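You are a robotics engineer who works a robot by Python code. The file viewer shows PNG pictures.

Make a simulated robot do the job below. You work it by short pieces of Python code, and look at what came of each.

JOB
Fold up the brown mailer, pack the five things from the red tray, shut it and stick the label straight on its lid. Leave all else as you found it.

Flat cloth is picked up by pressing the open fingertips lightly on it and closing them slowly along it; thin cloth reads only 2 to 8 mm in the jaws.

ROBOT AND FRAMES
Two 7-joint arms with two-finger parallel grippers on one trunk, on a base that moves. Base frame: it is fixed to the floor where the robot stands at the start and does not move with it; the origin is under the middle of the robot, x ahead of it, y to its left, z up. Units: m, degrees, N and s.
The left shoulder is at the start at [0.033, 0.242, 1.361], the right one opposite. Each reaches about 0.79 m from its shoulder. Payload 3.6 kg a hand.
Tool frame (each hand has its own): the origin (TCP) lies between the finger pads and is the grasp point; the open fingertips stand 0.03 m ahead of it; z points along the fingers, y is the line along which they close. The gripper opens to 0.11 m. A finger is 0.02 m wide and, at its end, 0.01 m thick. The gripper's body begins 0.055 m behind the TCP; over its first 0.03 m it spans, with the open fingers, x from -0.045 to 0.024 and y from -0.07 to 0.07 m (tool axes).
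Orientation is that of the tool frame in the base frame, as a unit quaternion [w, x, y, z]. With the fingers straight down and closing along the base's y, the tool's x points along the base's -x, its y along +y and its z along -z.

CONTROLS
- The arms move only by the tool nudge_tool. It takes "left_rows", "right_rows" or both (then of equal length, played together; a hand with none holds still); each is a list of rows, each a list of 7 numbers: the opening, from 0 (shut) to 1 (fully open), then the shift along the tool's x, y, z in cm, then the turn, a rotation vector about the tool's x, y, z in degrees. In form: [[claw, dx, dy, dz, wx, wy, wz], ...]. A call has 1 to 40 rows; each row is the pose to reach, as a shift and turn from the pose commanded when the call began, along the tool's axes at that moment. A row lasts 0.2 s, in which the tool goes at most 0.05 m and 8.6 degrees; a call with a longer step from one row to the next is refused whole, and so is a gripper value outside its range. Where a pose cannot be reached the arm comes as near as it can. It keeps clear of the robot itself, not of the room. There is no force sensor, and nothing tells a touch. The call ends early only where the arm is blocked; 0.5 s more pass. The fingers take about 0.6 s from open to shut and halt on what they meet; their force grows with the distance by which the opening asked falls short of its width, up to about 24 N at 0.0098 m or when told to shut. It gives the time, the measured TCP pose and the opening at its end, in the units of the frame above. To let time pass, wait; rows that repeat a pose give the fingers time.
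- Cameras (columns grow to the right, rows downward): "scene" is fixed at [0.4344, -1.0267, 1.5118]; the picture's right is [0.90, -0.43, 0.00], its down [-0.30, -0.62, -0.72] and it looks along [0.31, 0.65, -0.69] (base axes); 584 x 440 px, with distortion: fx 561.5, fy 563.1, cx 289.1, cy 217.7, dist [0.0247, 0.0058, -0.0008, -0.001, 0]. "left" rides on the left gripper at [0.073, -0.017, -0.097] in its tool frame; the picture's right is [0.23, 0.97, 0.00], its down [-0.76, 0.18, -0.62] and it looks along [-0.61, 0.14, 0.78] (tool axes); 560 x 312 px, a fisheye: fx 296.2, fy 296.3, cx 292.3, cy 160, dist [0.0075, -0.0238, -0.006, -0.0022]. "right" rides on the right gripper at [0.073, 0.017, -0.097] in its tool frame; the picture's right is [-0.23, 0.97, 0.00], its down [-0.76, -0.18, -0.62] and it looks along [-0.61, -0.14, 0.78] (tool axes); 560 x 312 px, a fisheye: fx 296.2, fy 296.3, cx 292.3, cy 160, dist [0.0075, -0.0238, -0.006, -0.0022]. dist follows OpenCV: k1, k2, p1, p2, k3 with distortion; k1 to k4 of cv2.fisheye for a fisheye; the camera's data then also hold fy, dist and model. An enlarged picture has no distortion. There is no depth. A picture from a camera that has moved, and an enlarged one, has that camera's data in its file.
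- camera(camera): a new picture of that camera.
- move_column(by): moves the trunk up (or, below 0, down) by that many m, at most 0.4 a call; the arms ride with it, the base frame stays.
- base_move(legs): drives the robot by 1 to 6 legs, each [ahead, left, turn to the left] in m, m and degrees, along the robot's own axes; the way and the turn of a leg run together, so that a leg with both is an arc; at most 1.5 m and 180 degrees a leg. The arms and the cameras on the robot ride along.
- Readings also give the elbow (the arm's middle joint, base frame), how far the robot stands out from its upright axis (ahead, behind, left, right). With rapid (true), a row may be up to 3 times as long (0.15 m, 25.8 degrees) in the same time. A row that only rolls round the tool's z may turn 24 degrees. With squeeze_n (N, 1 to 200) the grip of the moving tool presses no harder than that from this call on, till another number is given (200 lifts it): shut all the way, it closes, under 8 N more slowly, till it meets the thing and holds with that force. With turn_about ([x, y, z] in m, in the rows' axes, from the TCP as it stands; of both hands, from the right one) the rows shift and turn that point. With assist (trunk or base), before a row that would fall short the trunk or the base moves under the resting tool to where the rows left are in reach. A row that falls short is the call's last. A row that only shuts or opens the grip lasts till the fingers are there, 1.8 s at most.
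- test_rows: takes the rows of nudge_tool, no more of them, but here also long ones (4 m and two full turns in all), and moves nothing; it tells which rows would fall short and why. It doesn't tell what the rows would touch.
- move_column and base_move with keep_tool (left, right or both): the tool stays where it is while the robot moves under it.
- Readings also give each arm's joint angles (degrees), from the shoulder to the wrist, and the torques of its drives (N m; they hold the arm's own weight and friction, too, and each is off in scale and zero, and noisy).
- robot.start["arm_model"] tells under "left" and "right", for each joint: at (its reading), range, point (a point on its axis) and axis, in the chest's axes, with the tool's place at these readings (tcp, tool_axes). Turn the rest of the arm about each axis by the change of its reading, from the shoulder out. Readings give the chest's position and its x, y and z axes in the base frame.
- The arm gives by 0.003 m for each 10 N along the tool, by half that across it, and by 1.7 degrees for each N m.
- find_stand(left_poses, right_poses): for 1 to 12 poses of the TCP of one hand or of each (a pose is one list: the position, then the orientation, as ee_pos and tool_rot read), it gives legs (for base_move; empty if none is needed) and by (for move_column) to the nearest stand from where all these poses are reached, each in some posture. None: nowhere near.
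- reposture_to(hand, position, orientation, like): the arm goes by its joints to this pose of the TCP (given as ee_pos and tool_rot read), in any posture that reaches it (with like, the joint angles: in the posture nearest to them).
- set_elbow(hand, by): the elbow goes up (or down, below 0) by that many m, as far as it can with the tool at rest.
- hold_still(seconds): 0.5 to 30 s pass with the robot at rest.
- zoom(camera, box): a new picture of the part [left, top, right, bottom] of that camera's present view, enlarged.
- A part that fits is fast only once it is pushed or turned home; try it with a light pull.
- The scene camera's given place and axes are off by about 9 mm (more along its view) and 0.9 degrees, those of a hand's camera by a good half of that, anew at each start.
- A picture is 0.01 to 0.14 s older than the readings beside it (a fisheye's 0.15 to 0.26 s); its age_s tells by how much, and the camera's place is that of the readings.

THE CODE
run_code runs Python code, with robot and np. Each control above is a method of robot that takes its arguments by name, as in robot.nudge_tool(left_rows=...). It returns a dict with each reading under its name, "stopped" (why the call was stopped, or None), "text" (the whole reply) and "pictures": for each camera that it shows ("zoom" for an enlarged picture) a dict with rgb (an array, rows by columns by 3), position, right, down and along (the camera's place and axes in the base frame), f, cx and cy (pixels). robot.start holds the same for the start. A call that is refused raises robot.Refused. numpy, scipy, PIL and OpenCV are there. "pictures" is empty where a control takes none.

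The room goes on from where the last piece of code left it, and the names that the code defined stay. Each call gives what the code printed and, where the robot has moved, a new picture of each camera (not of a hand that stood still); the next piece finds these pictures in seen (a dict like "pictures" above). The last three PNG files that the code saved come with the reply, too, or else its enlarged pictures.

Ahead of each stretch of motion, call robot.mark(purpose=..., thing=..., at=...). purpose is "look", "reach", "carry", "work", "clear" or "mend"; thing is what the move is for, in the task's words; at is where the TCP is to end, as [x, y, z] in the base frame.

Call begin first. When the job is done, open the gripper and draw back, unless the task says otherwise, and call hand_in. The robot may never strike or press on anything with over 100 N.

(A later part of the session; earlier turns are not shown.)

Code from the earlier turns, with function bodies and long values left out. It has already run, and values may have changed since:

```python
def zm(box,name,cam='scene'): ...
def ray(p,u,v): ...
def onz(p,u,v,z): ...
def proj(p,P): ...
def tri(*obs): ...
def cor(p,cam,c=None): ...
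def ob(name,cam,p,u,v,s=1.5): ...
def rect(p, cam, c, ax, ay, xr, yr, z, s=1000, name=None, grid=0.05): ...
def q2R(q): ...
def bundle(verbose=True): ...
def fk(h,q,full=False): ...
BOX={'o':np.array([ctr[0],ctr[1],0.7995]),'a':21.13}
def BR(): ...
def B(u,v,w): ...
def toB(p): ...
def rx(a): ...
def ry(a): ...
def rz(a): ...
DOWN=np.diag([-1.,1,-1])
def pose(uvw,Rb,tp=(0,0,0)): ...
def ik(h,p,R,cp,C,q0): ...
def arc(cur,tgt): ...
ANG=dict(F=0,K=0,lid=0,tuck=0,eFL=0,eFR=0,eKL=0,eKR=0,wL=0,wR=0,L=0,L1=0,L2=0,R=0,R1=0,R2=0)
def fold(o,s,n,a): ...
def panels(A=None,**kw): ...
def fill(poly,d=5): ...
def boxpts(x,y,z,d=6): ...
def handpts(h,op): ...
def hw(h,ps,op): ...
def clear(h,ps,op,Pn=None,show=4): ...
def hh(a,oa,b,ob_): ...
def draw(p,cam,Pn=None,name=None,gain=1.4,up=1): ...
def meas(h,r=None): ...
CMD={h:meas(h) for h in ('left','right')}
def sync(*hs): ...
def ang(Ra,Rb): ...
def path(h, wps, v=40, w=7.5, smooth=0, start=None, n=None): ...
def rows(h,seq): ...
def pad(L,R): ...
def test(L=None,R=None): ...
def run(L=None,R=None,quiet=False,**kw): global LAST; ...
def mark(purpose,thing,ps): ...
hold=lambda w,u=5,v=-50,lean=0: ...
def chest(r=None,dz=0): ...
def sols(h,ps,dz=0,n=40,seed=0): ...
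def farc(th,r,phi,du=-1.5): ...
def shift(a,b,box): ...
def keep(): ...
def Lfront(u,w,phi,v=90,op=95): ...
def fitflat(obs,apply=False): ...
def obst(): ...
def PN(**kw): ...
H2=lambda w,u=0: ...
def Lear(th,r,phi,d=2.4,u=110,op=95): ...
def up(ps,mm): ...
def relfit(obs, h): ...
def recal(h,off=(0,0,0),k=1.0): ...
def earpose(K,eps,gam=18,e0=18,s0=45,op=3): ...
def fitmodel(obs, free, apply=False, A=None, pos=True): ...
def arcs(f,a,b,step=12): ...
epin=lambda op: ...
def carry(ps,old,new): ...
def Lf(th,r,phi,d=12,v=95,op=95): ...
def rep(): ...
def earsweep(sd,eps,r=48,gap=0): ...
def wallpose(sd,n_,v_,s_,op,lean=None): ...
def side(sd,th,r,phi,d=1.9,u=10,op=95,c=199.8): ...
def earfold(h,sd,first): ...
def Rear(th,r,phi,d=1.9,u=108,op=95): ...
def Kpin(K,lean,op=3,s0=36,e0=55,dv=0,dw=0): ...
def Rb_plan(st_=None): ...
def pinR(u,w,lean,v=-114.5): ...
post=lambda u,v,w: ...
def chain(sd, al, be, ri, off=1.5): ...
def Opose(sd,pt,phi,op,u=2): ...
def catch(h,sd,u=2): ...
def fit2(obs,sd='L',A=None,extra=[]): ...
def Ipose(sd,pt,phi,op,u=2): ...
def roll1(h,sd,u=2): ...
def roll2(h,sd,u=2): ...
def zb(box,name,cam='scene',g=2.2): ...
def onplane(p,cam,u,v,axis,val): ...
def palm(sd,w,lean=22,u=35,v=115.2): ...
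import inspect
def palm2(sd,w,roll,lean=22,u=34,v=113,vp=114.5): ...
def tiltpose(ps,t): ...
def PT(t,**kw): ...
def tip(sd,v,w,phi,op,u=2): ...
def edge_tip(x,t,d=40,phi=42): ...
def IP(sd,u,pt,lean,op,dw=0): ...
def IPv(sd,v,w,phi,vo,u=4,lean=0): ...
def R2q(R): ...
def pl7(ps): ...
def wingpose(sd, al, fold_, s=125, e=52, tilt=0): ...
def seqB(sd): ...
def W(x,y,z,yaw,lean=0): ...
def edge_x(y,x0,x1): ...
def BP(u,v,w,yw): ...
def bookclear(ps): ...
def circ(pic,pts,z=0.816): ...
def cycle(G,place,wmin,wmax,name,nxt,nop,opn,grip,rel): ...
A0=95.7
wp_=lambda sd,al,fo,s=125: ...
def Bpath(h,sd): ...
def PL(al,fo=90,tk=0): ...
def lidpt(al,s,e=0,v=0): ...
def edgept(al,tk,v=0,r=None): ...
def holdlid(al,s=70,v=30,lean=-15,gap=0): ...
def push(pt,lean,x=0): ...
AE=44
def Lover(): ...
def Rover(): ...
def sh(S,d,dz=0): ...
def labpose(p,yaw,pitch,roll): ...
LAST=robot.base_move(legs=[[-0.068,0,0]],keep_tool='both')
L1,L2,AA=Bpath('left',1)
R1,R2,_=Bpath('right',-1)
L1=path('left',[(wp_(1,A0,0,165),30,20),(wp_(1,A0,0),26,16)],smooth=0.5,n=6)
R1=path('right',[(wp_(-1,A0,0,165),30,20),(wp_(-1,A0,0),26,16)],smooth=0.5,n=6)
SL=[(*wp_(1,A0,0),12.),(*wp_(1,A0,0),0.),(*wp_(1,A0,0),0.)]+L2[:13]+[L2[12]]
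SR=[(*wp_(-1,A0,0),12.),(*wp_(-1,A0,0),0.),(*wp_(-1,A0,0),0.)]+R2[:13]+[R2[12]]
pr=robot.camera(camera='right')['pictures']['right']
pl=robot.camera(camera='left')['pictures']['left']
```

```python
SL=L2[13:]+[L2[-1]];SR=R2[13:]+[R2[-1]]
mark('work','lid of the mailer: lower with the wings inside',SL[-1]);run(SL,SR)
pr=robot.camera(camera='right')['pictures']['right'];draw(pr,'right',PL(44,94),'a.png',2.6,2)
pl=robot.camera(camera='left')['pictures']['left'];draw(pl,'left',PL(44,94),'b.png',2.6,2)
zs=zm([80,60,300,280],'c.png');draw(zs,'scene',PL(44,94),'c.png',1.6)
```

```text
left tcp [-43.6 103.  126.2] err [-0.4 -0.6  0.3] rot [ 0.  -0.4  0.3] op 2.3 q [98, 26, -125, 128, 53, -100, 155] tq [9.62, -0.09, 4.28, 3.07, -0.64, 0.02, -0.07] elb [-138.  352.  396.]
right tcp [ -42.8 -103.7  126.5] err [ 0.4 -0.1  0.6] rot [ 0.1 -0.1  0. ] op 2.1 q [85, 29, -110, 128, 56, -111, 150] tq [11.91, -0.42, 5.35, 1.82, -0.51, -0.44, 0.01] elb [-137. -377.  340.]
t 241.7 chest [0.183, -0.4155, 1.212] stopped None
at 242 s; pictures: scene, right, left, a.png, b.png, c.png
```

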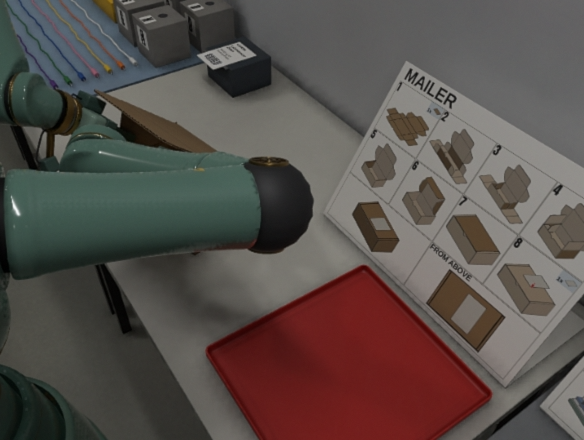

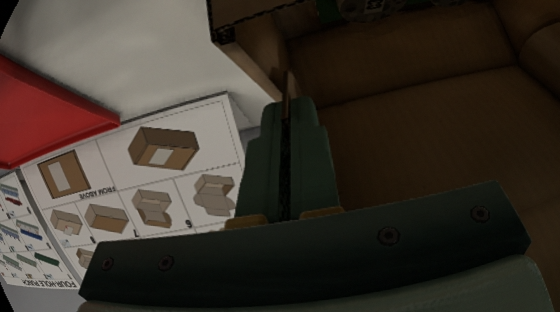

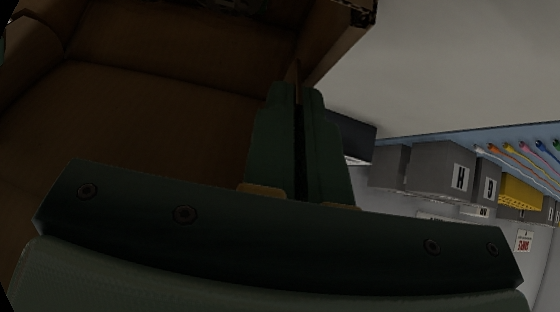

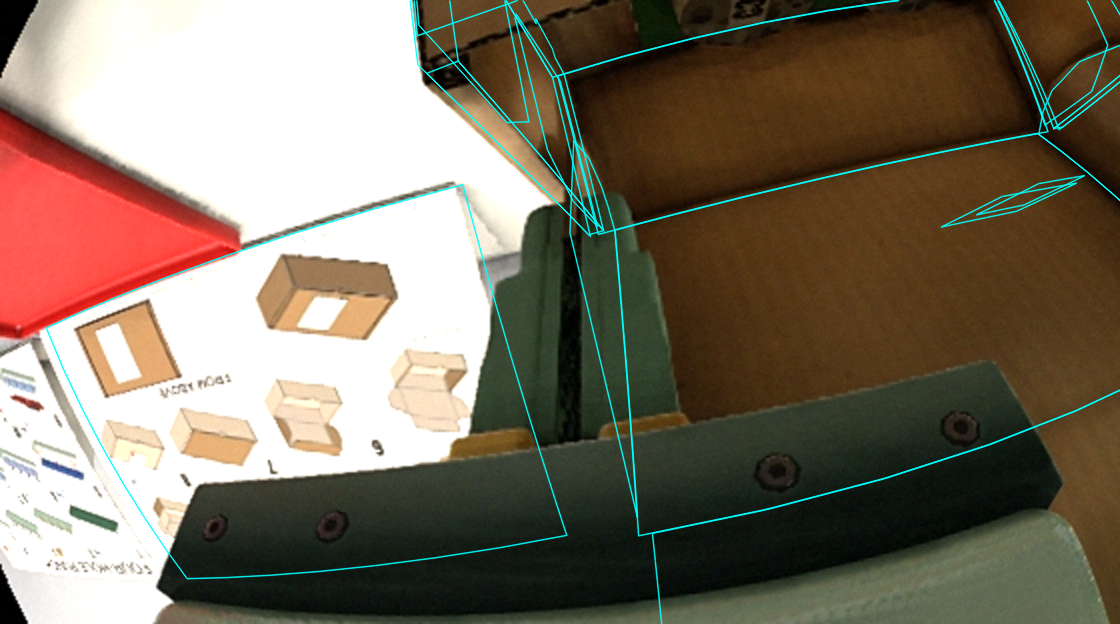

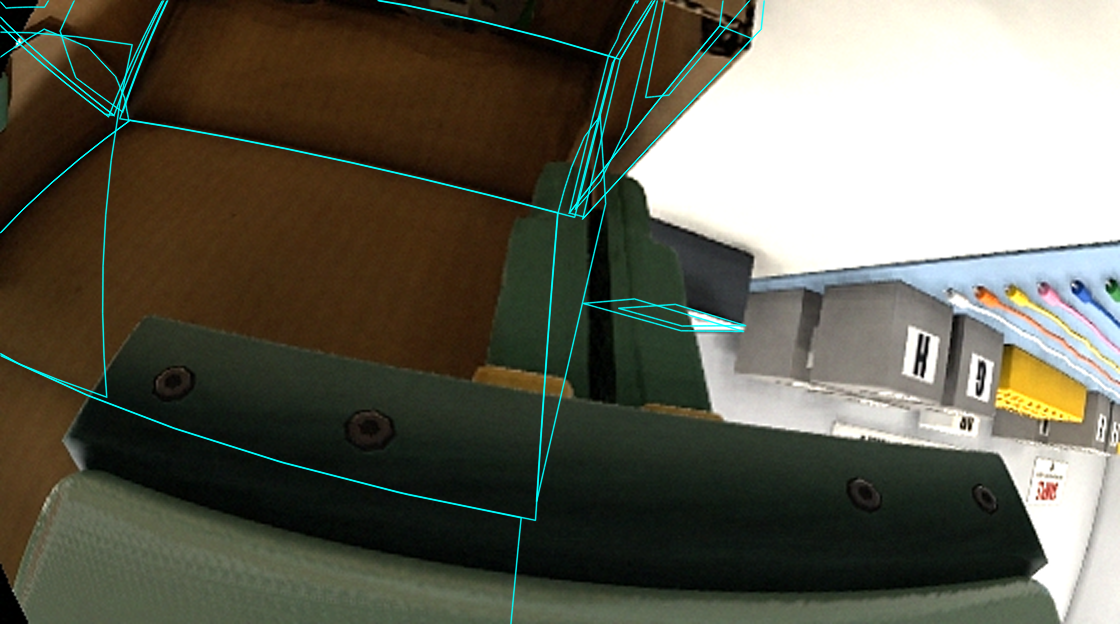

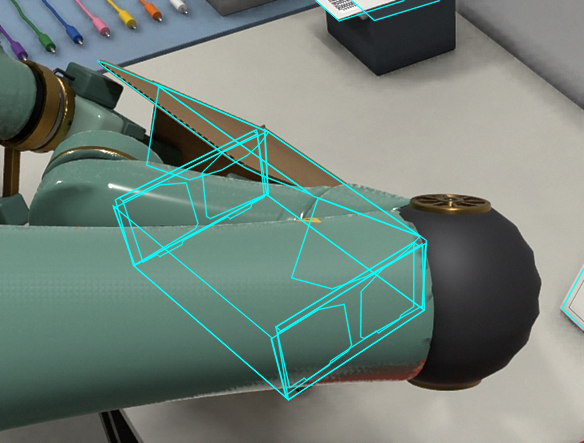

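```python
zR=zb([195,0,315,100],'a.png','right',4.5)
zL=zb([270,0,390,100],'b.png','left',4.5)
zLab=zb([190,30,280,105],'c.png','scene',1.5)
```

```text
at 242 s; pictures: a.png, b.png, c.png
```

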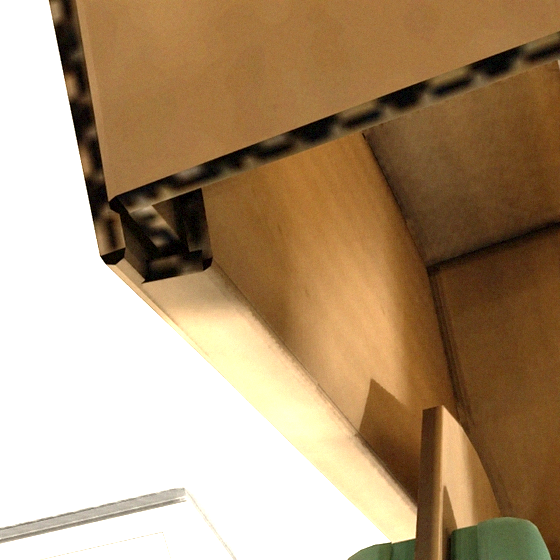

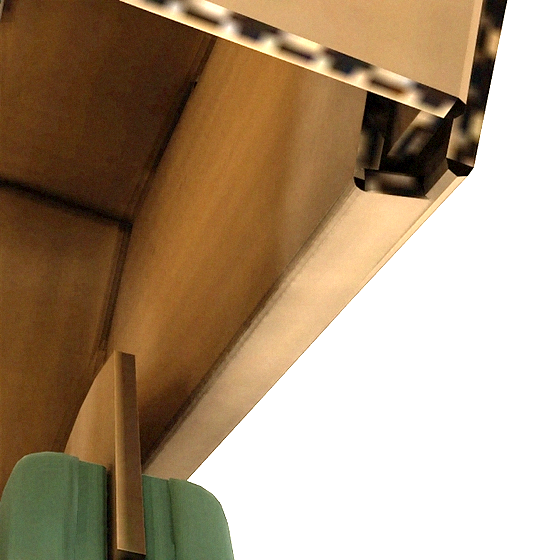

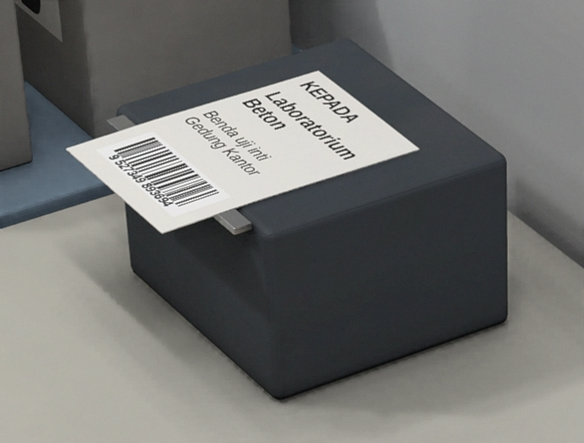

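```python
ob=[('F',2,zR,'right',118,203),('R',2,zR,'right',113,257),(None,(76.1,-109.6,2.8),zR,'right',430,267),('F',1,zL,'left',460,108),('L',2,zL,'left',461,168),(None,(76.1,109.6,2.8),zL,'left',130,223)]
x=fitmodel(ob,['F'])
for z_,cam,p in ((zR,'right',(118,203)),(zL,'left',(460,108))): print(onplane(z_,cam,*p,2,77.5).round(1))
Lc=np.array([onz(cor(zLab,'scene'),u,v,0.871) for u,v in ((65,150),(164,234),(420,150),(319,71))]);print(Lc,np.linalg.norm(Lc-np.roll(Lc,1,0),axis=1))
```

```text
shift [ 7.42 -0.16  0.02] {'F': 87.4} res mm [ 0.8 -0.7  1.2 -0.2 -0.3 -0.7 -0.9 -0.7 -0.9 -0.2  0.2 -0.6]
[ -72.9 -116.4   77.5]
[-73.1 115.9  77.5]
[[0.7556 0.1382 0.871 ]
 [0.7696 0.0624 0.871 ]
 [0.8828 0.0835 0.871 ]
 [0.87   0.1595 0.871 ]] [0.1164 0.0771 0.1151 0.077 ]
at 242 s; pictures: none, as the robot has not moved
```

```python
BOX['o']=B(7.4,0,0);HG=np.array([77.5,0,78.5]);ANG.update(K=90,F=87.4)
def PL(al,fo=90,tk=0): return PN(lid=90-al,wL=fo,wR=fo,tuck=tk)
print(toB(CMD['left'][0]),toB(wp_(1,AE,94)[0]))
def Lover():
    return [(wp_(1,AE,94,165),24,20),(pose(lidpt(AE,166,52,176),ry(-38)@DOWN),24,28),(pose((-34,184,218),ry(-14)@DOWN),30,32),(holdlid(AE,72,95,-8,45),50,32),(holdlid(AE,70,34,-12,12),60,26),(holdlid(AE,70,30,-12,2),60,6)]
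SL=[(*wp_(1,AE,94),14.),(*wp_(1,AE,94),24.)];SL+=path('left',Lover(),smooth=0.6,start=SL[-1]);SL.append(SL[-1])
P_=PL(44);print([clear('left',s[:2],s[2],P_,1)[0] for s in SL[2:]])
assert 'every row' in test(L=SL)['text']
mark('reach','lid of the mailer: hold it from above',SL[-1]);run(L=SL)
pl=robot.camera(camera='left')['pictures']['left'];draw(pl,'left',PL(44,94),'b.png',1.8,2)
zs=zm([80,60,300,280],'c.png');draw(zs,'scene',PL(44,94),'c.png',1.6)
```

```text
[-50.5306 103.6634 125.865 ] [-50.5306 103.6634 125.865 ]
[(6.1, 'f+', 'wL'), (6.5, 'body', 'tuck'), (6.4, 'f-', 'wL'), (21.2, 'body', 'tuck'), (18.3, 'body', 'tuck'), (20.7, 'body', 'tuck'), (28.4, 'body', 'tuck'), (39.3, 'body', 'tuck'), (28.5, 'f-', 'lid'), (18.9, 'f-', 'lid'), (28.5, 'f-', 'lid'), (38.7, 'f-', 'lid'), (37.2, 'f+', 'lid'), (25.3, 'f+', 'lid'), (13.9, 'f+', 'lid'), (6.7, 'f+', 'lid'), (1.2, 'f-', 'lid'), (1.2, 'f-', 'lid')]
every row is in reach
left tcp [ 45.6  28.2 158.1] err [ 1.  -1.8  1.1] rot [ 0.4 -0.2 -0.2] op 59.7 q [99, 3, -108, 56, 142, -101, 79] tq [15.84, 0.44, 4.43, -0.39, 0.03, 0.1, -0.11] elb [-118.  225.  411.]
right tcp [ -50.3 -103.7  126.9] err [ 0.2 -0.   1. ] rot [-0.1  0.  -0.1] op 2.1 q [85, 29, -110, 128, 56, -111, 150] tq [11.79, 0.26, 5.07, 1.02, -0.56, -0.51, 0.04] elb [-145. -377.  340.]
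t 246.7 chest [0.183, -0.4157, 1.2117] stopped None
at 247 s; pictures: scene, left, b.png, c.png
```

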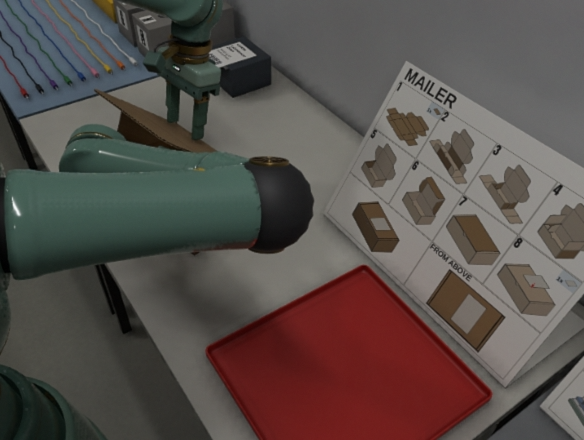

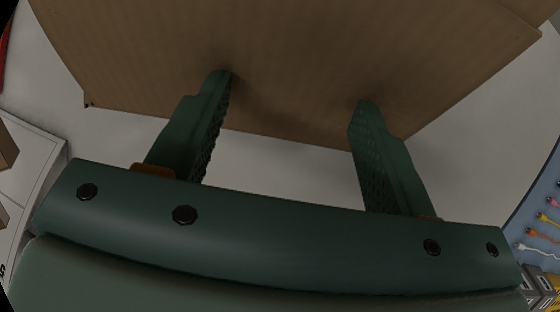

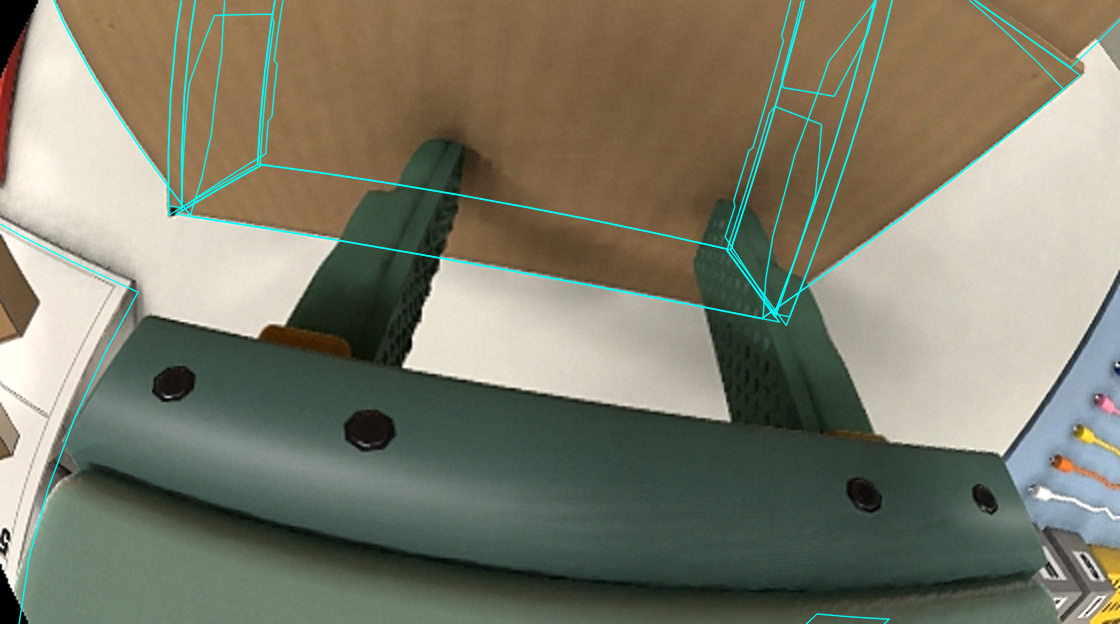

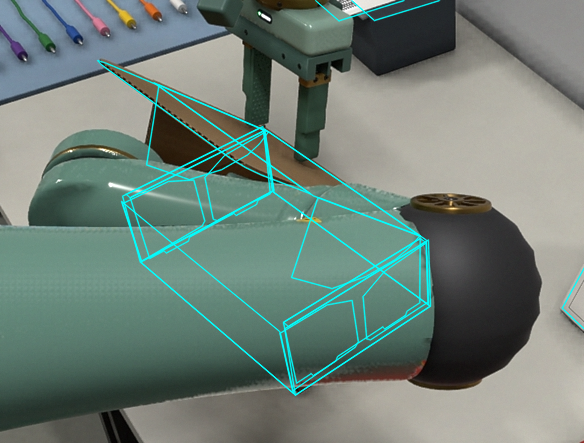

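```python
LL,TL=149.,70.5
recal('left',k=0.6)
SR=[(*wp_(-1,AE,94),0.),(*wp_(-1,AE,94),14.),(*wp_(-1,AE,94),24.)]
SR+=path('right',[(wp_(-1,AE,94,180),24,22),(push(lidpt(AE,230,48,-70),36),40,26),(push(lidpt(AE,240,12,-25),32),64,24),(push(lidpt(AE,233,0,-10),32),70,12)],smooth=0.6,start=SR[-1]);SR.append(SR[-1])
SL=[(*holdlid(AE,70,30,-12,0),60.)]
print([clear('right',s[:2],s[2],P_,1)[0] for s in SR[3:]],min(hh(SL[0][:2],60,s[:2],s[2]) for s in SR))
assert 'every row' in test(SL,SR)['text']
mark('reach','tuck flap of the lid',SR[-1]);run(SL,SR)
pr=robot.camera(camera='right')['pictures']['right'];draw(pr,'right',PL(44,90),'a.png',2.2,2)
pl=robot.camera(camera='left')['pictures']['left'];draw(pl,'left',PL(44,90),'b.png',1.8,2)
zs=zm([60,40,280,260],'c.png');draw(zs,'scene',PL(44,90),'c.png',1.6)
```

```text
[(6.1, 'f-', 'wR'), (9.4, 'body', 'tuck'), (26.6, 'body', 'tuck'), (37.6, 'f+', 'tuck'), (36.2, 'f+', 'tuck'), (36.5, 'f+', 'tuck'), (30.9, 'f+', 'tuck'), (21.0, 'f+', 'tuck'), (15.8, 'f+', 'tuck'), (13.5, 'f+', 'tuck'), (11.4, 'f+', 'tuck'), (11.4, 'f+', 'tuck')] 46.6
every row is in reach
left tcp [ 42.4  30.9 157. ] err [-0.7  0.9  1.4] rot [0.1 0.  0.1] op 60.1 q [99, 4, -108, 57, 142, -100, 80] tq [13.74, 0.77, 3.83, 0.41, 0.2, 0.19, -0.21] elb [-120.  229.  408.]
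right tcp [-104.6   -8.2  265.6] err [ 1.4  1.8 -0.2] rot [-0.2  0.1 -0.2] op 70.3 q [101, 11, -90, 125, 110, -128, 158] tq [12.0, 1.15, 6.16, -0.36, -0.45, -0.45, 0.05] elb [-112. -282.  434.]
t 250.3 chest [0.1831, -0.4155, 1.2119] stopped None
at 250 s; pictures: scene, right, a.png, b.png, c.png
```

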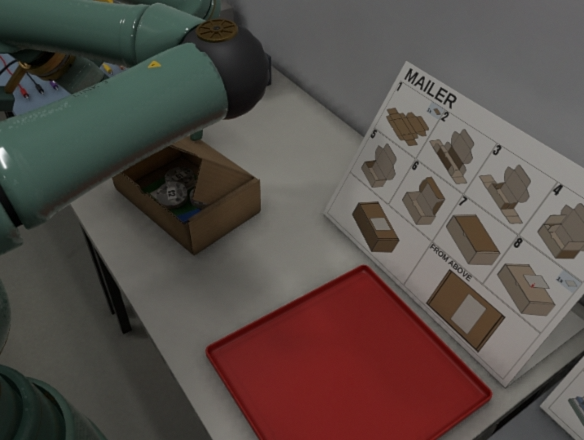

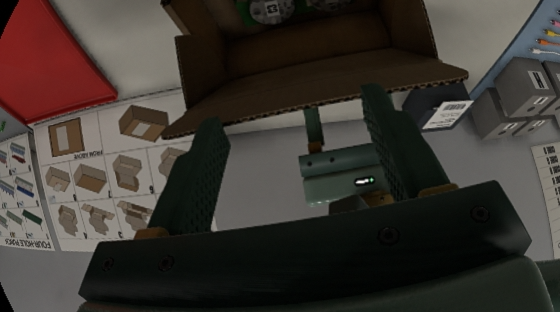

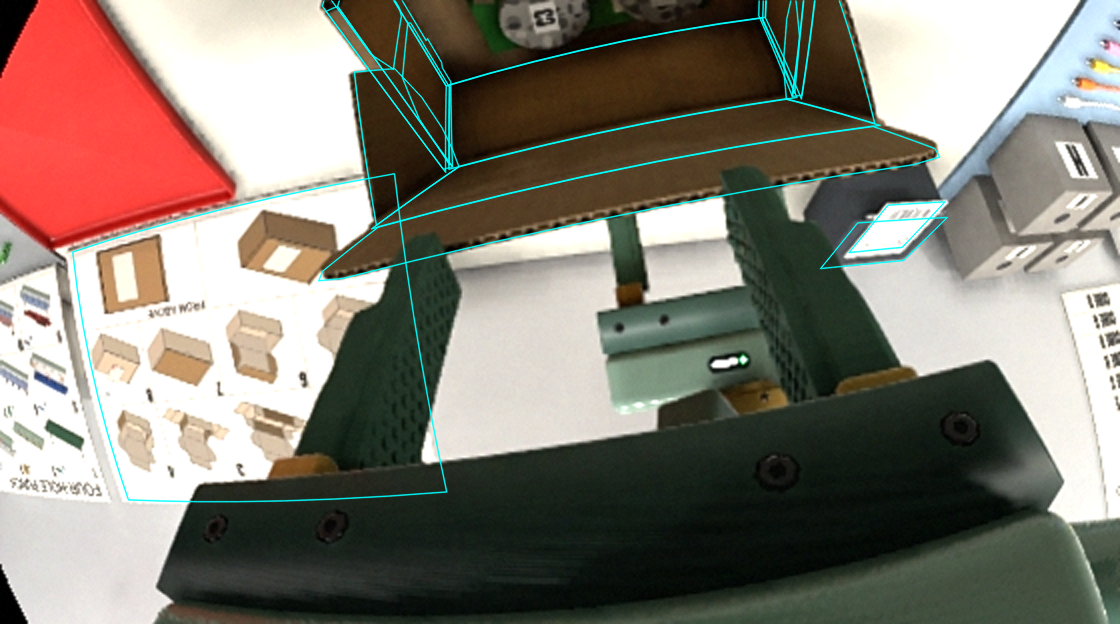

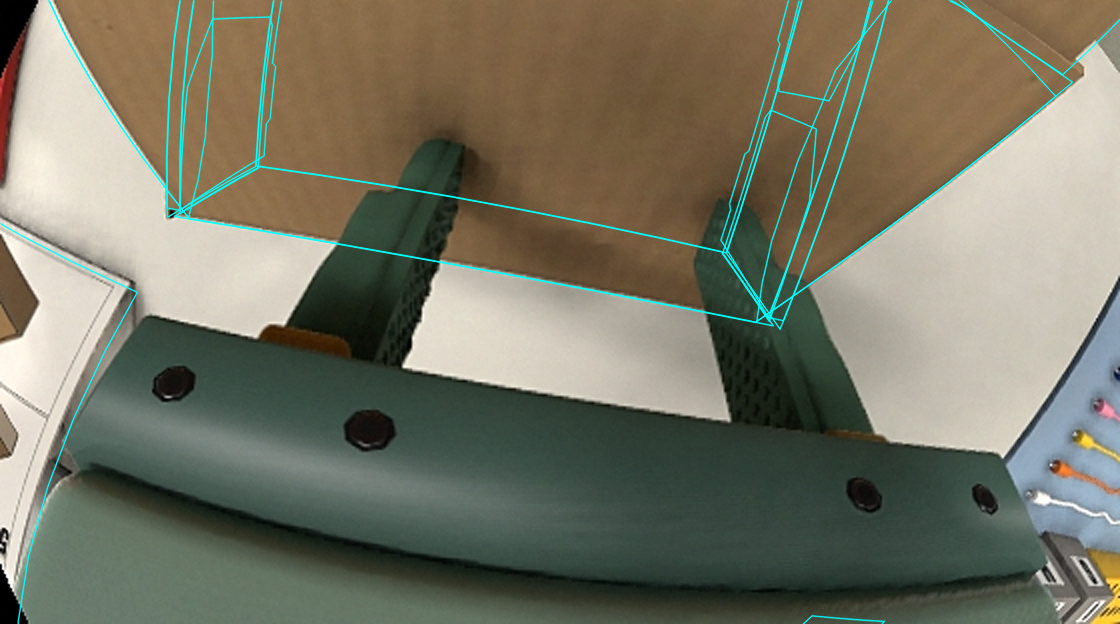

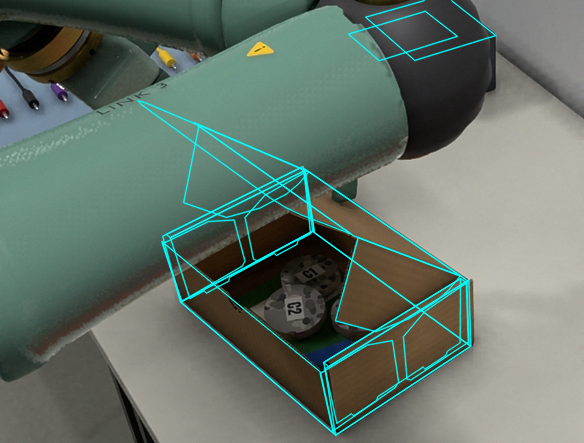

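```python
recal('right',k=0.6)
def ep(al,tk,ex,v=-10):
    p=edgept(al,tk,v);d=HG+[0,v,0]-p;return p+d/np.linalg.norm(d)*ex
SR=path('right',[(push(ep(43.6,0,-4),25,1),70,10),(push(ep(43.6,0,2),23,1),70,4),(push(ep(43.5,8,2.3),23,1),70,7),(push(ep(43.5,18,1.5),23,1),70,8),(push(ep(43.5,28,0.7),23,1),70,9),(push(ep(43.5,40,0),24,1),70,9)],smooth=0.3);SR.append(SR[-1])
assert 'every row' in test(R=SR)['text']
mark('work','tuck flap of the lid: bend down',SR[-1]);run(R=SR)
pr=robot.camera(camera='right')['pictures']['right'];draw(pr,'right',PL(43.5,90,40),'a.png',2.2,2)
pl=robot.camera(camera='left')['pictures']['left'];draw(pl,'left',PL(43.5,90,40),'b.png',1.8,2)
```

```text
every row is in reach
left tcp [ 41.7  30.3 156.3] err [-1.5  0.3  0.7] rot [ 0.2 -0.  -0. ] op 59.9 q [99, 4, -109, 57, 142, -100, 80] tq [15.76, 1.14, 4.47, -0.47, 0.1, 0.18, -0.11] elb [-120.  229.  408.]
right tcp [-113.7  -10.3  214. ] err [-1.5 -0.3  0.8] rot [-0.   0.1 -0. ] op 70.0 q [92, 13, -90, 123, 106, -124, 153] tq [12.01, -0.43, 5.31, -0.56, -0.42, -0.45, 0.02] elb [-117. -287.  384.]
t 252.5 chest [0.1829, -0.4158, 1.2117] stopped None
at 253 s; pictures: scene, right, a.png, b.png
```

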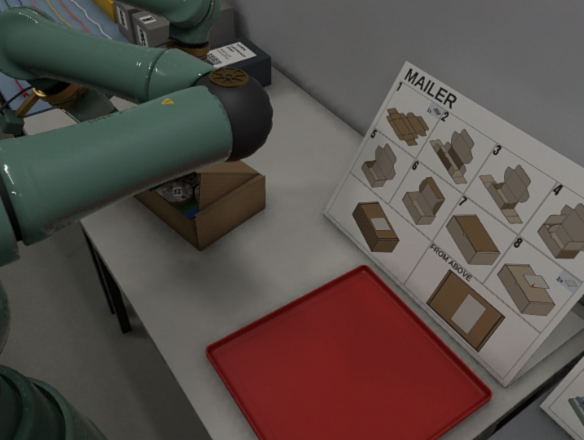

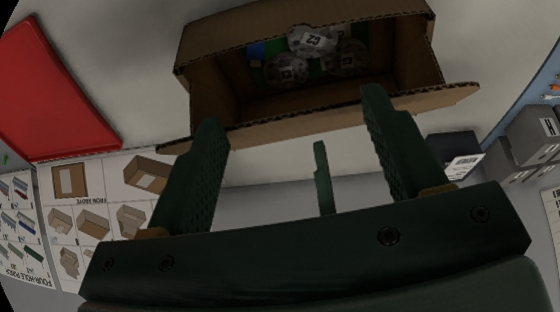

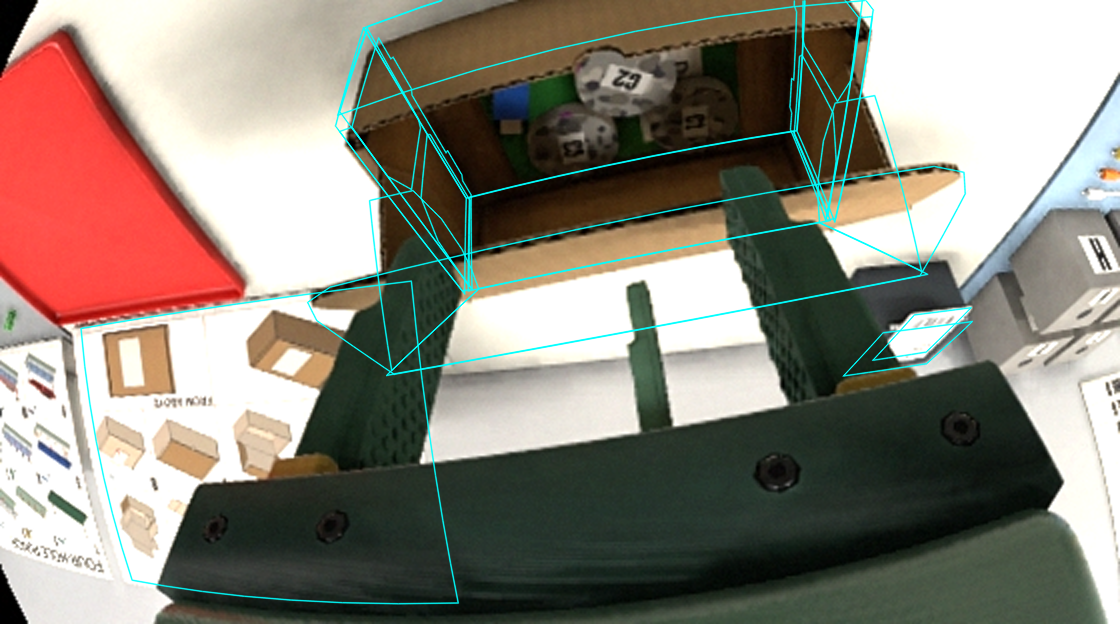

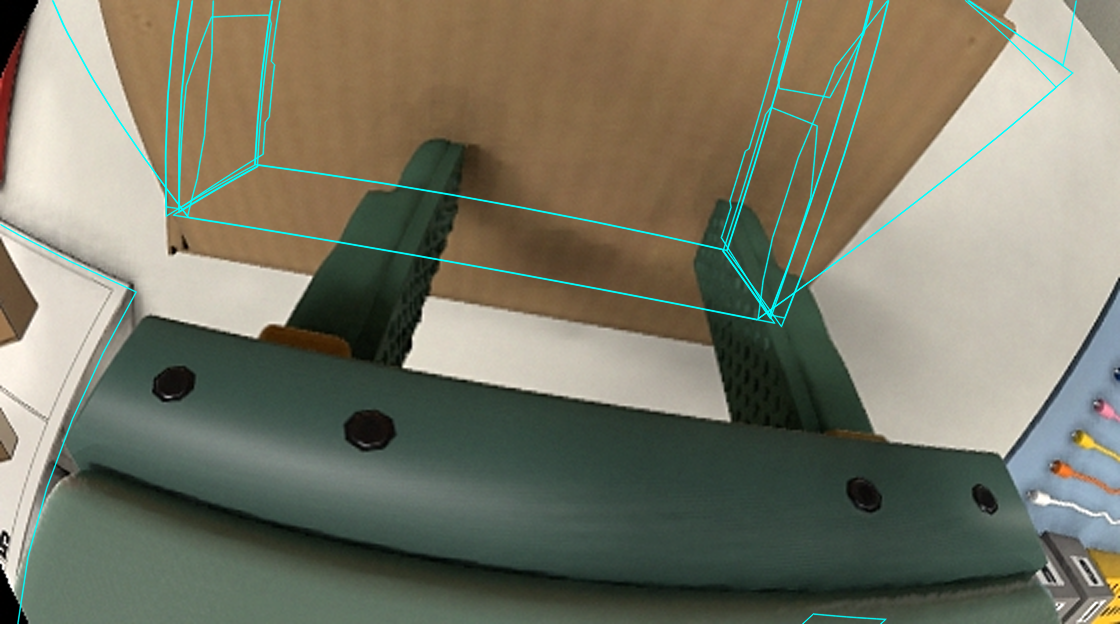

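```python
src=inspect.getsource(panels).replace('147.5','149.0').replace('(72,86),(72,-86)','(70.5,86),(70.5,-86)');exec(src)
ANG.update(K=88,F=87.4,wL=90,wR=90,lid=55,tuck=15)
ob=[('F',2,pr,'right',175,71),('F',1,pr,'right',433,14),('lid',1,pl,'left',507,14),('K',2,pl,'left',86,125),('lid',3,pl,'left',94,123.5),('tuck',4,pr,'right',166,144.5),('tuck',3,pr,'right',468,83),('wL',5,pr,'right',432,52),(None,(76.1,109.6,2.8),pr,'right',395,70)]
x=fitmodel(ob[:7],['F','K','lid','tuck'],apply=True)
draw(pr,'right',PN(),'a.png',2.2,2);draw(pl,'left',PN(),'b.png',1.8,2)
zs=zm([100,120,300,280],'c.png');draw(zs,'scene',PN(),'c.png',1.6)
print(clear('left',meas('left'),60,PN(),2),clear('right',meas('right'),70,PN(),2))
```

```text
shift [13.12  0.16  0.23] {'F': 89.5, 'K': 90.4, 'lid': 57.3, 'tuck': 10.0} res mm [ 1.8 -1.6 -2.1  0.  -0.6  0.5  1.1 -1.5  0.7  0.8 -0.7  0.  -0.8  0.3]
[(6.5, 'f-', 'lid'), (6.8, 'f+', 'lid')] [(-0.1, 'f+', 'tuck'), (0.0, 'f-', 'tuck')]
at 253 s; pictures: a.png, b.png, c.png
```

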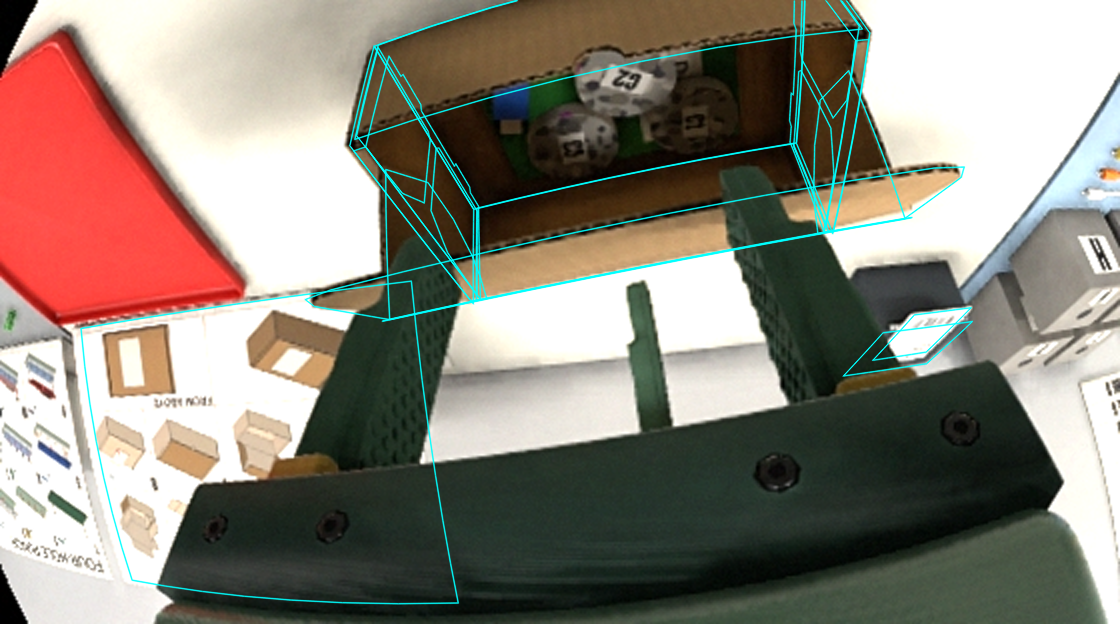

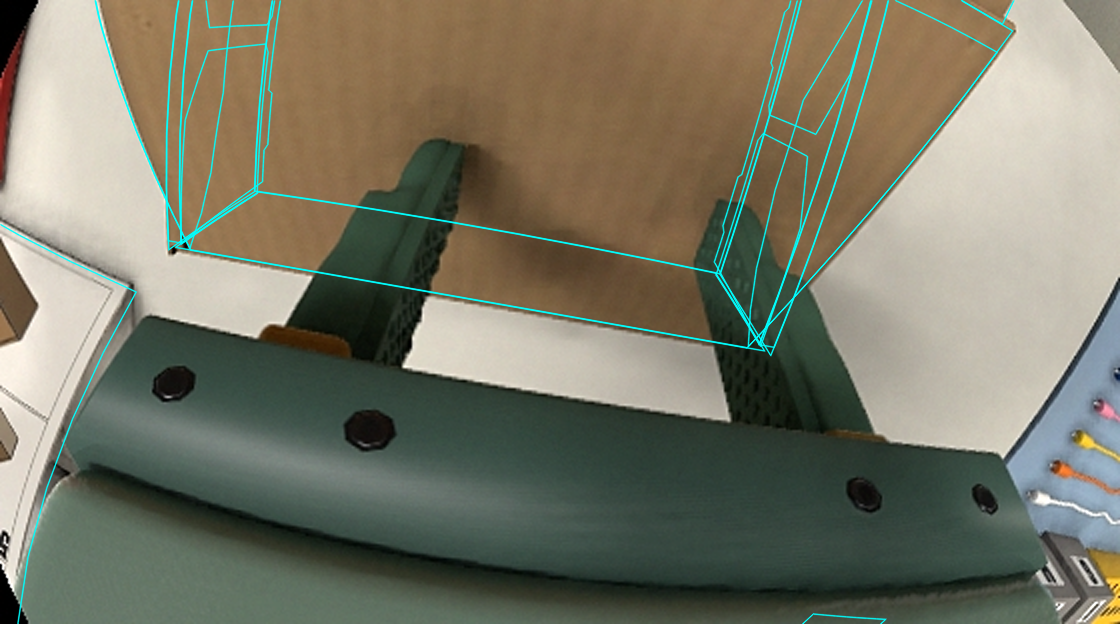

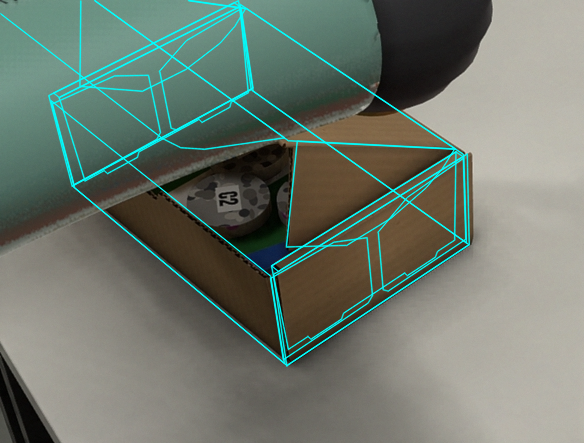

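```python
HG=np.array([77.5,0,78.7])
e_now=edgept(32.3,10,0);ps=meas('right');et=(BR().T@ps[1]).T@(e_now-toB(ps[0]));print('edge in tool',et.round(1),toB(ps[0]))
def facept(al,tk,r,v):
    t=np.radians(tk);return lidpt(al,LL+r*np.cos(t)+1.4*np.sin(t),r*np.sin(t)-1.4*np.cos(t),v)
def tpush(al,tk,lam,xe,v=-10):
    if al-tk>-lam: return push(facept(al,tk,TL,v),lam,xe)
    return push(facept(al,tk,TL-10-xe,v),lam,-10)
def back(u,w,lean=0,v=-5): return pose((u,v,w),ry(-lean)@DOWN,(0,0,30))
SL=path('left',[(back(70,120,-6,10),72,26),(back(96,98,-1),80,20),(back(94,66),80,14),(back(89.5,62),80,4)],smooth=0.5);SL.append(SL[-1])
print([clear('left',s[:2],s[2],PN(),1)[0] for s in SL])
XE=float(np.clip(et[0]-1,-5,5))
ST=[(33.5,18,24),(35.5,28,24),(37.5,42,24),(38,55,24),(38,62,24),(38,76,23),(37,90,21),(34,102,19)]
SR=path('right',[(tpush(al,tk,lam,XE),70,9) for al,tk,lam in ST],smooth=0.3);SR.append(SR[-1])
print(len(SR),toB(CMD['right'][0]),toB(tpush(32.3,10,24,XE)[0]))
print([(clear('left',SL[-1][:2],80,{'lid':PL(al,90,tk)['lid']},1)[0][0],hh(SL[-1][:2],80,tpush(al,tk,lam,XE),70)) for al,tk,lam in ST])
t=test(SL+[SL[-1]]*len(SR),[(*CMD['right'],70.)]*len(SL)+SR)
```

```text
edge in tool [-0.3 10.1 31.8] [-126.8895   -9.9931  214.    ]
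[(16.0, 'f-', 'lid'), (23.3, 'f-', 'lid'), (22.3, 'f+', 'lid'), (17.6, 'f+', 'lid'), (8.1, 'f+', 'K'), (5.9, 'f+', 'K'), (3.9, 'f+', 'K'), (1.1, 'f+', 'K'), (1.1, 'f+', 'K')]
12 [-125.3968   -9.6685  213.1819] [-126.5478  -10.      213.235 ]
[(1.5, 93.9), (1.5, 93.1), (1.5, 91.4), (1.5, 90.9), (1.5, 90.8), (1.5, 81.3), (1.5, 67.7), (1.5, 54.8)]
every row is in reach
at 253 s; pictures: scene
```

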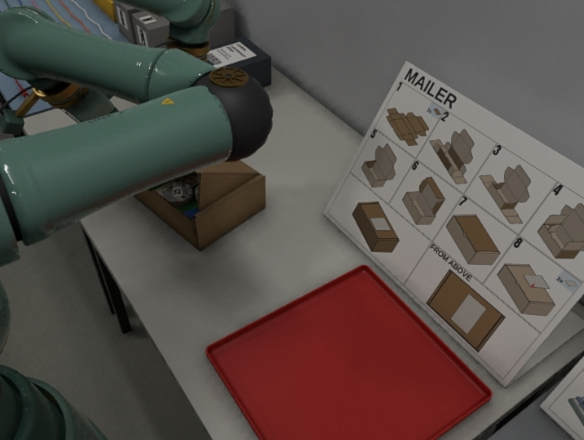

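```python
SL[-1]=(*back(88.5,62),80.);SL[-2]=(*back(89,62),80.)
mark('mend','back wall of the mailer: brace it',SL[-1]);run(L=SL,quiet=True)
SR=path('right',[(tpush(al,tk,lam,XE),70,7) for al,tk,lam in ST[:4]],smooth=0.3);SR.append(SR[-1])
mark('work','tuck flap of the lid: bend down',SR[-1]);run(R=SR)
pr=robot.camera(camera='right')['pictures']['right'];draw(pr,'right',PL(38,90,55),'a.png',2.2,2)
pl=robot.camera(camera='left')['pictures']['left'];draw(pl,'left',PL(38,90,55),'b.png',1.8,2)
```

```text
left tcp [89.2 -2.2 91. ] err [ 0.7  2.8 -1. ] rot [ 0.2 -0.3  0. ] op 79.8 q [89, -10, -108, 30, 126, -88, 65] tq [14.56, -1.35, 3.02, 0.05, 0.45, -0.09, -0.1] elb [-149.  153.  351.]
right tcp [-121.6  -10.8  178.9] err [-0.5 -0.8  0.9] rot [-0.1  0.3 -0. ] op 70.2 q [86, 13, -92, 122, 99, -124, 150] tq [12.29, -1.08, 5.44, 0.63, -0.35, -0.47, 0.04] elb [-131. -293.  346.]
t 256.2 chest [0.1845, -0.4163, 1.2116] stopped None
at 256 s; pictures: scene, right, left, a.png, b.png
```

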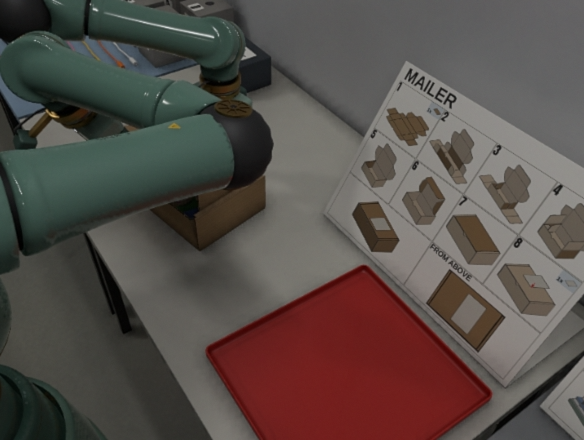

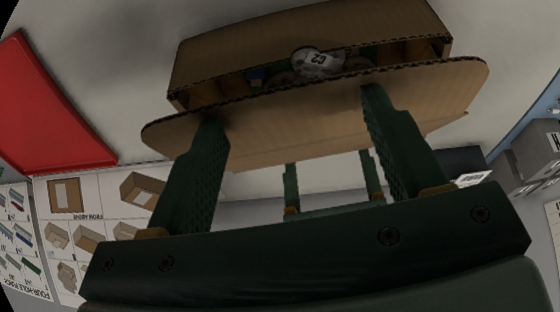

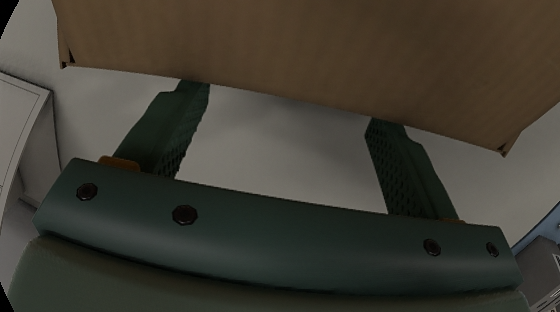

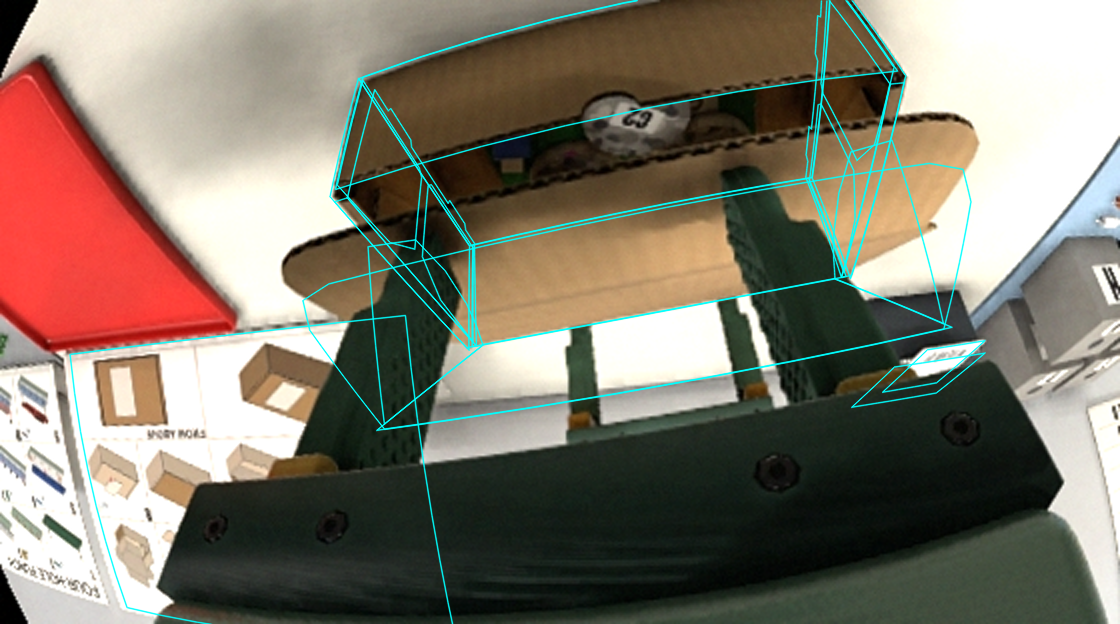

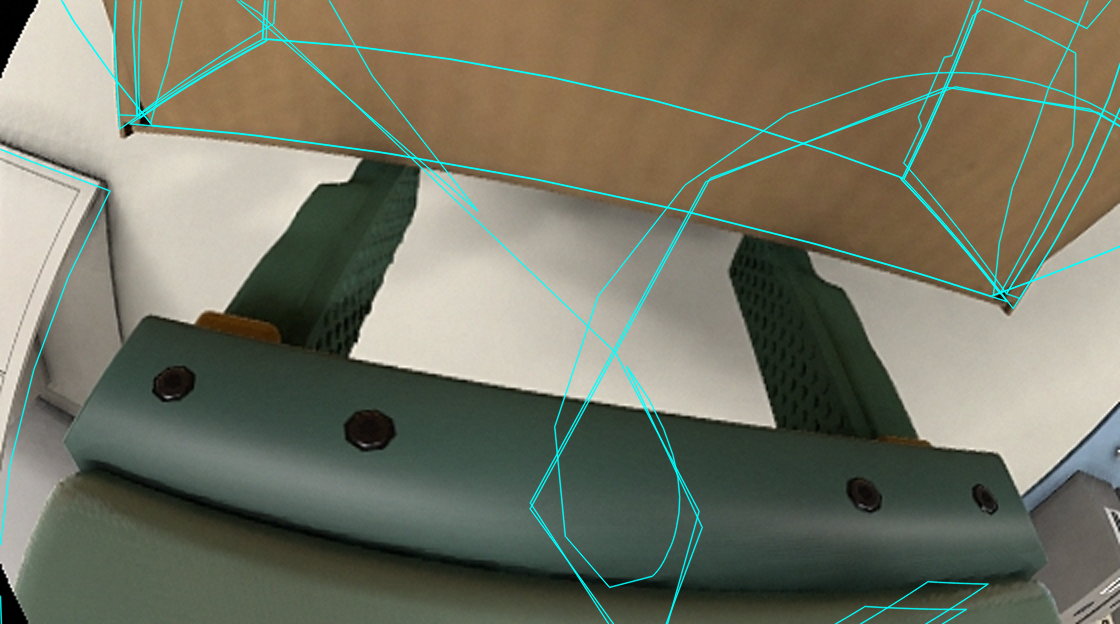

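```python
z=zb([120,20,510,230],'a.png','right',2.0)
zt=zb([400,20,510,140],'b.png','right',2.2)
zt2=zb([125,80,235,190],'c.png','right',2.2)
```

```text
at 256 s; pictures: a.png, b.png, c.png
```

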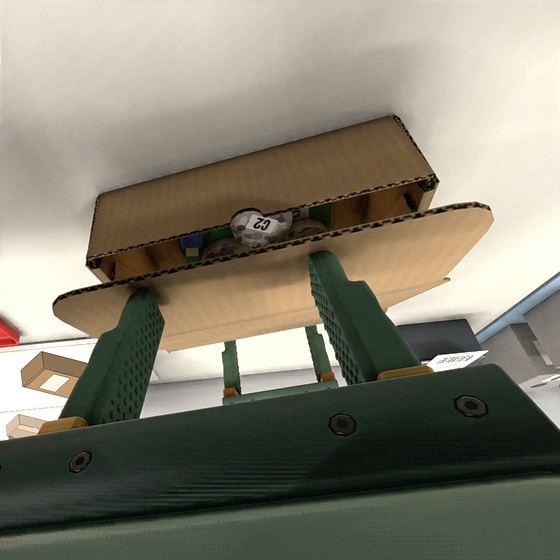

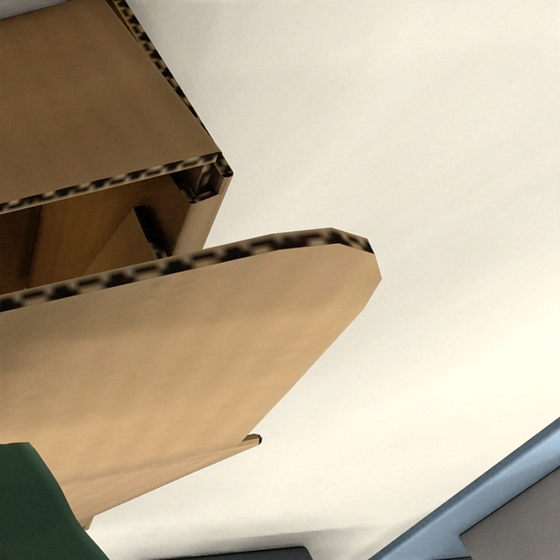

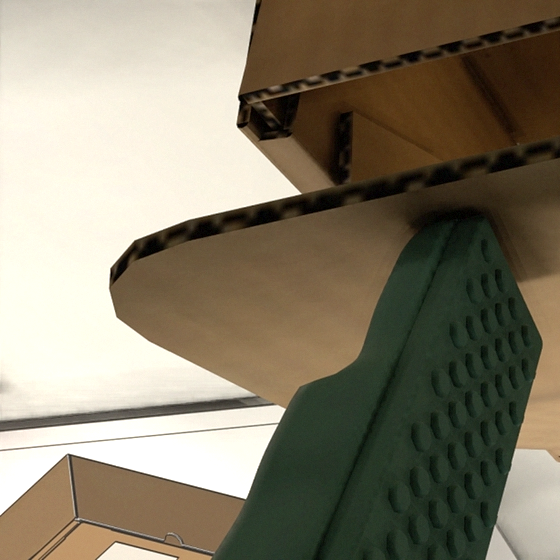

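```python
ob=[('F',1,zt,'right',222,158),('F',2,zt2,'right',243,98),('lid',1,zt,'right',257,438),('tuck',3,zt,'right',277,242),('tuck',4,zt2,'right',190,229),('wL',5,zt,'right',138,207),('wR',5,zt2,'right',347,112),('K',2,pl,'left',63,65),('K',1,pl,'left',504,153)]
x=fitmodel(ob,['F','K','lid','tuck'],apply=False)
A_=dict(ANG);A_.update(F=x[3],K=x[4],lid=x[5],tuck=x[6]);Pm=panels(A_)
ps=meas('right');Rb=BR().T@ps[1];print([(toB(ps[0])+Rb@np.array([k,0,30])).round(1) for k in (10,-10)],Pm['lid'][1].round(1),Pm['tuck'][3].round(1))
draw(pr,'right',Pm,'a.png',2.2,2)
```

```text
shift [16.88  1.15  0.02] {'F': 76.8, 'K': 100.3, 'lid': 55.6, 'tuck': 17.6} res mm [-2.1 -0.8  0.8 -0.1 -0.1  2.   4.3 -2.5 -4.5  0.1 -1.4  0.8  1.7  0.6  2.8  1.2 -2.5  0.7]
[array([-118.7,  -10.8,  147.4]), array([-100.4,  -10.8,  155.4])] [-72.4 107.5 138.4] [-142.4   86.   146.4]
at 256 s; pictures: a.png
```

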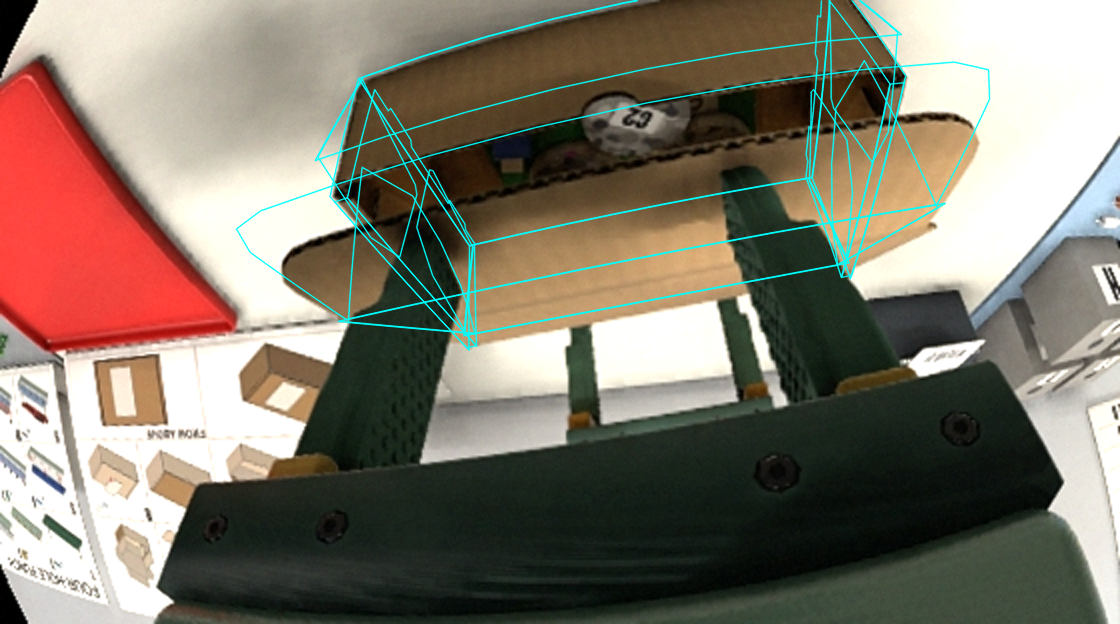

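```python
x=fitmodel(ob,['F','K','lid','tuck'],apply=False,pos=False)
for lam in (36,42,48):
    S=[(*push((-124,-10,205),lam-3),70.),(*push(lidpt(35,232,0,-10),lam),70.)]+[(*tpush(al,tk,lam,-2),70.) for al,tk in ((35,0),(34,20),(33,40),(32,60),(31,80))]+[(*tpush(al,tk,l,-2),70.) for al,tk,l in ((30,95,30),(27,110,22),(22,118,17))]
    print(lam);test(R=S)
```

```text
shift [ 0.  0. -0.] {'F': 88.5, 'K': 88.0, 'lid': 68.3, 'tuck': 17.1} res mm [-2.2 -0.4 -1.6  0.8 -1.1  2.3  3.6 -2.6 -6.4  0.3 -2.7  1.3  0.5  1.1  1.2  1.4 -2.5  1.1]
36
every row is in reach
42
right hand would fall short: row 5, 6 (row 5: the arm would meet the robot's body; short by 0.029 m and 0.0 degrees; another posture of the arm reaches the last pose; with assist the robot looks for a place from which the rows are in reach)
48
right hand would fall short: row 1, 2, 3, 4, 5, 6, 7, 8 (row 1: the arm would meet the robot's body; short by 0.01 m and 4.0 degrees; another posture of the arm reaches the last pose; with assist the robot looks for a place from which the rows are in reach)
at 256 s; pictures: scene
```

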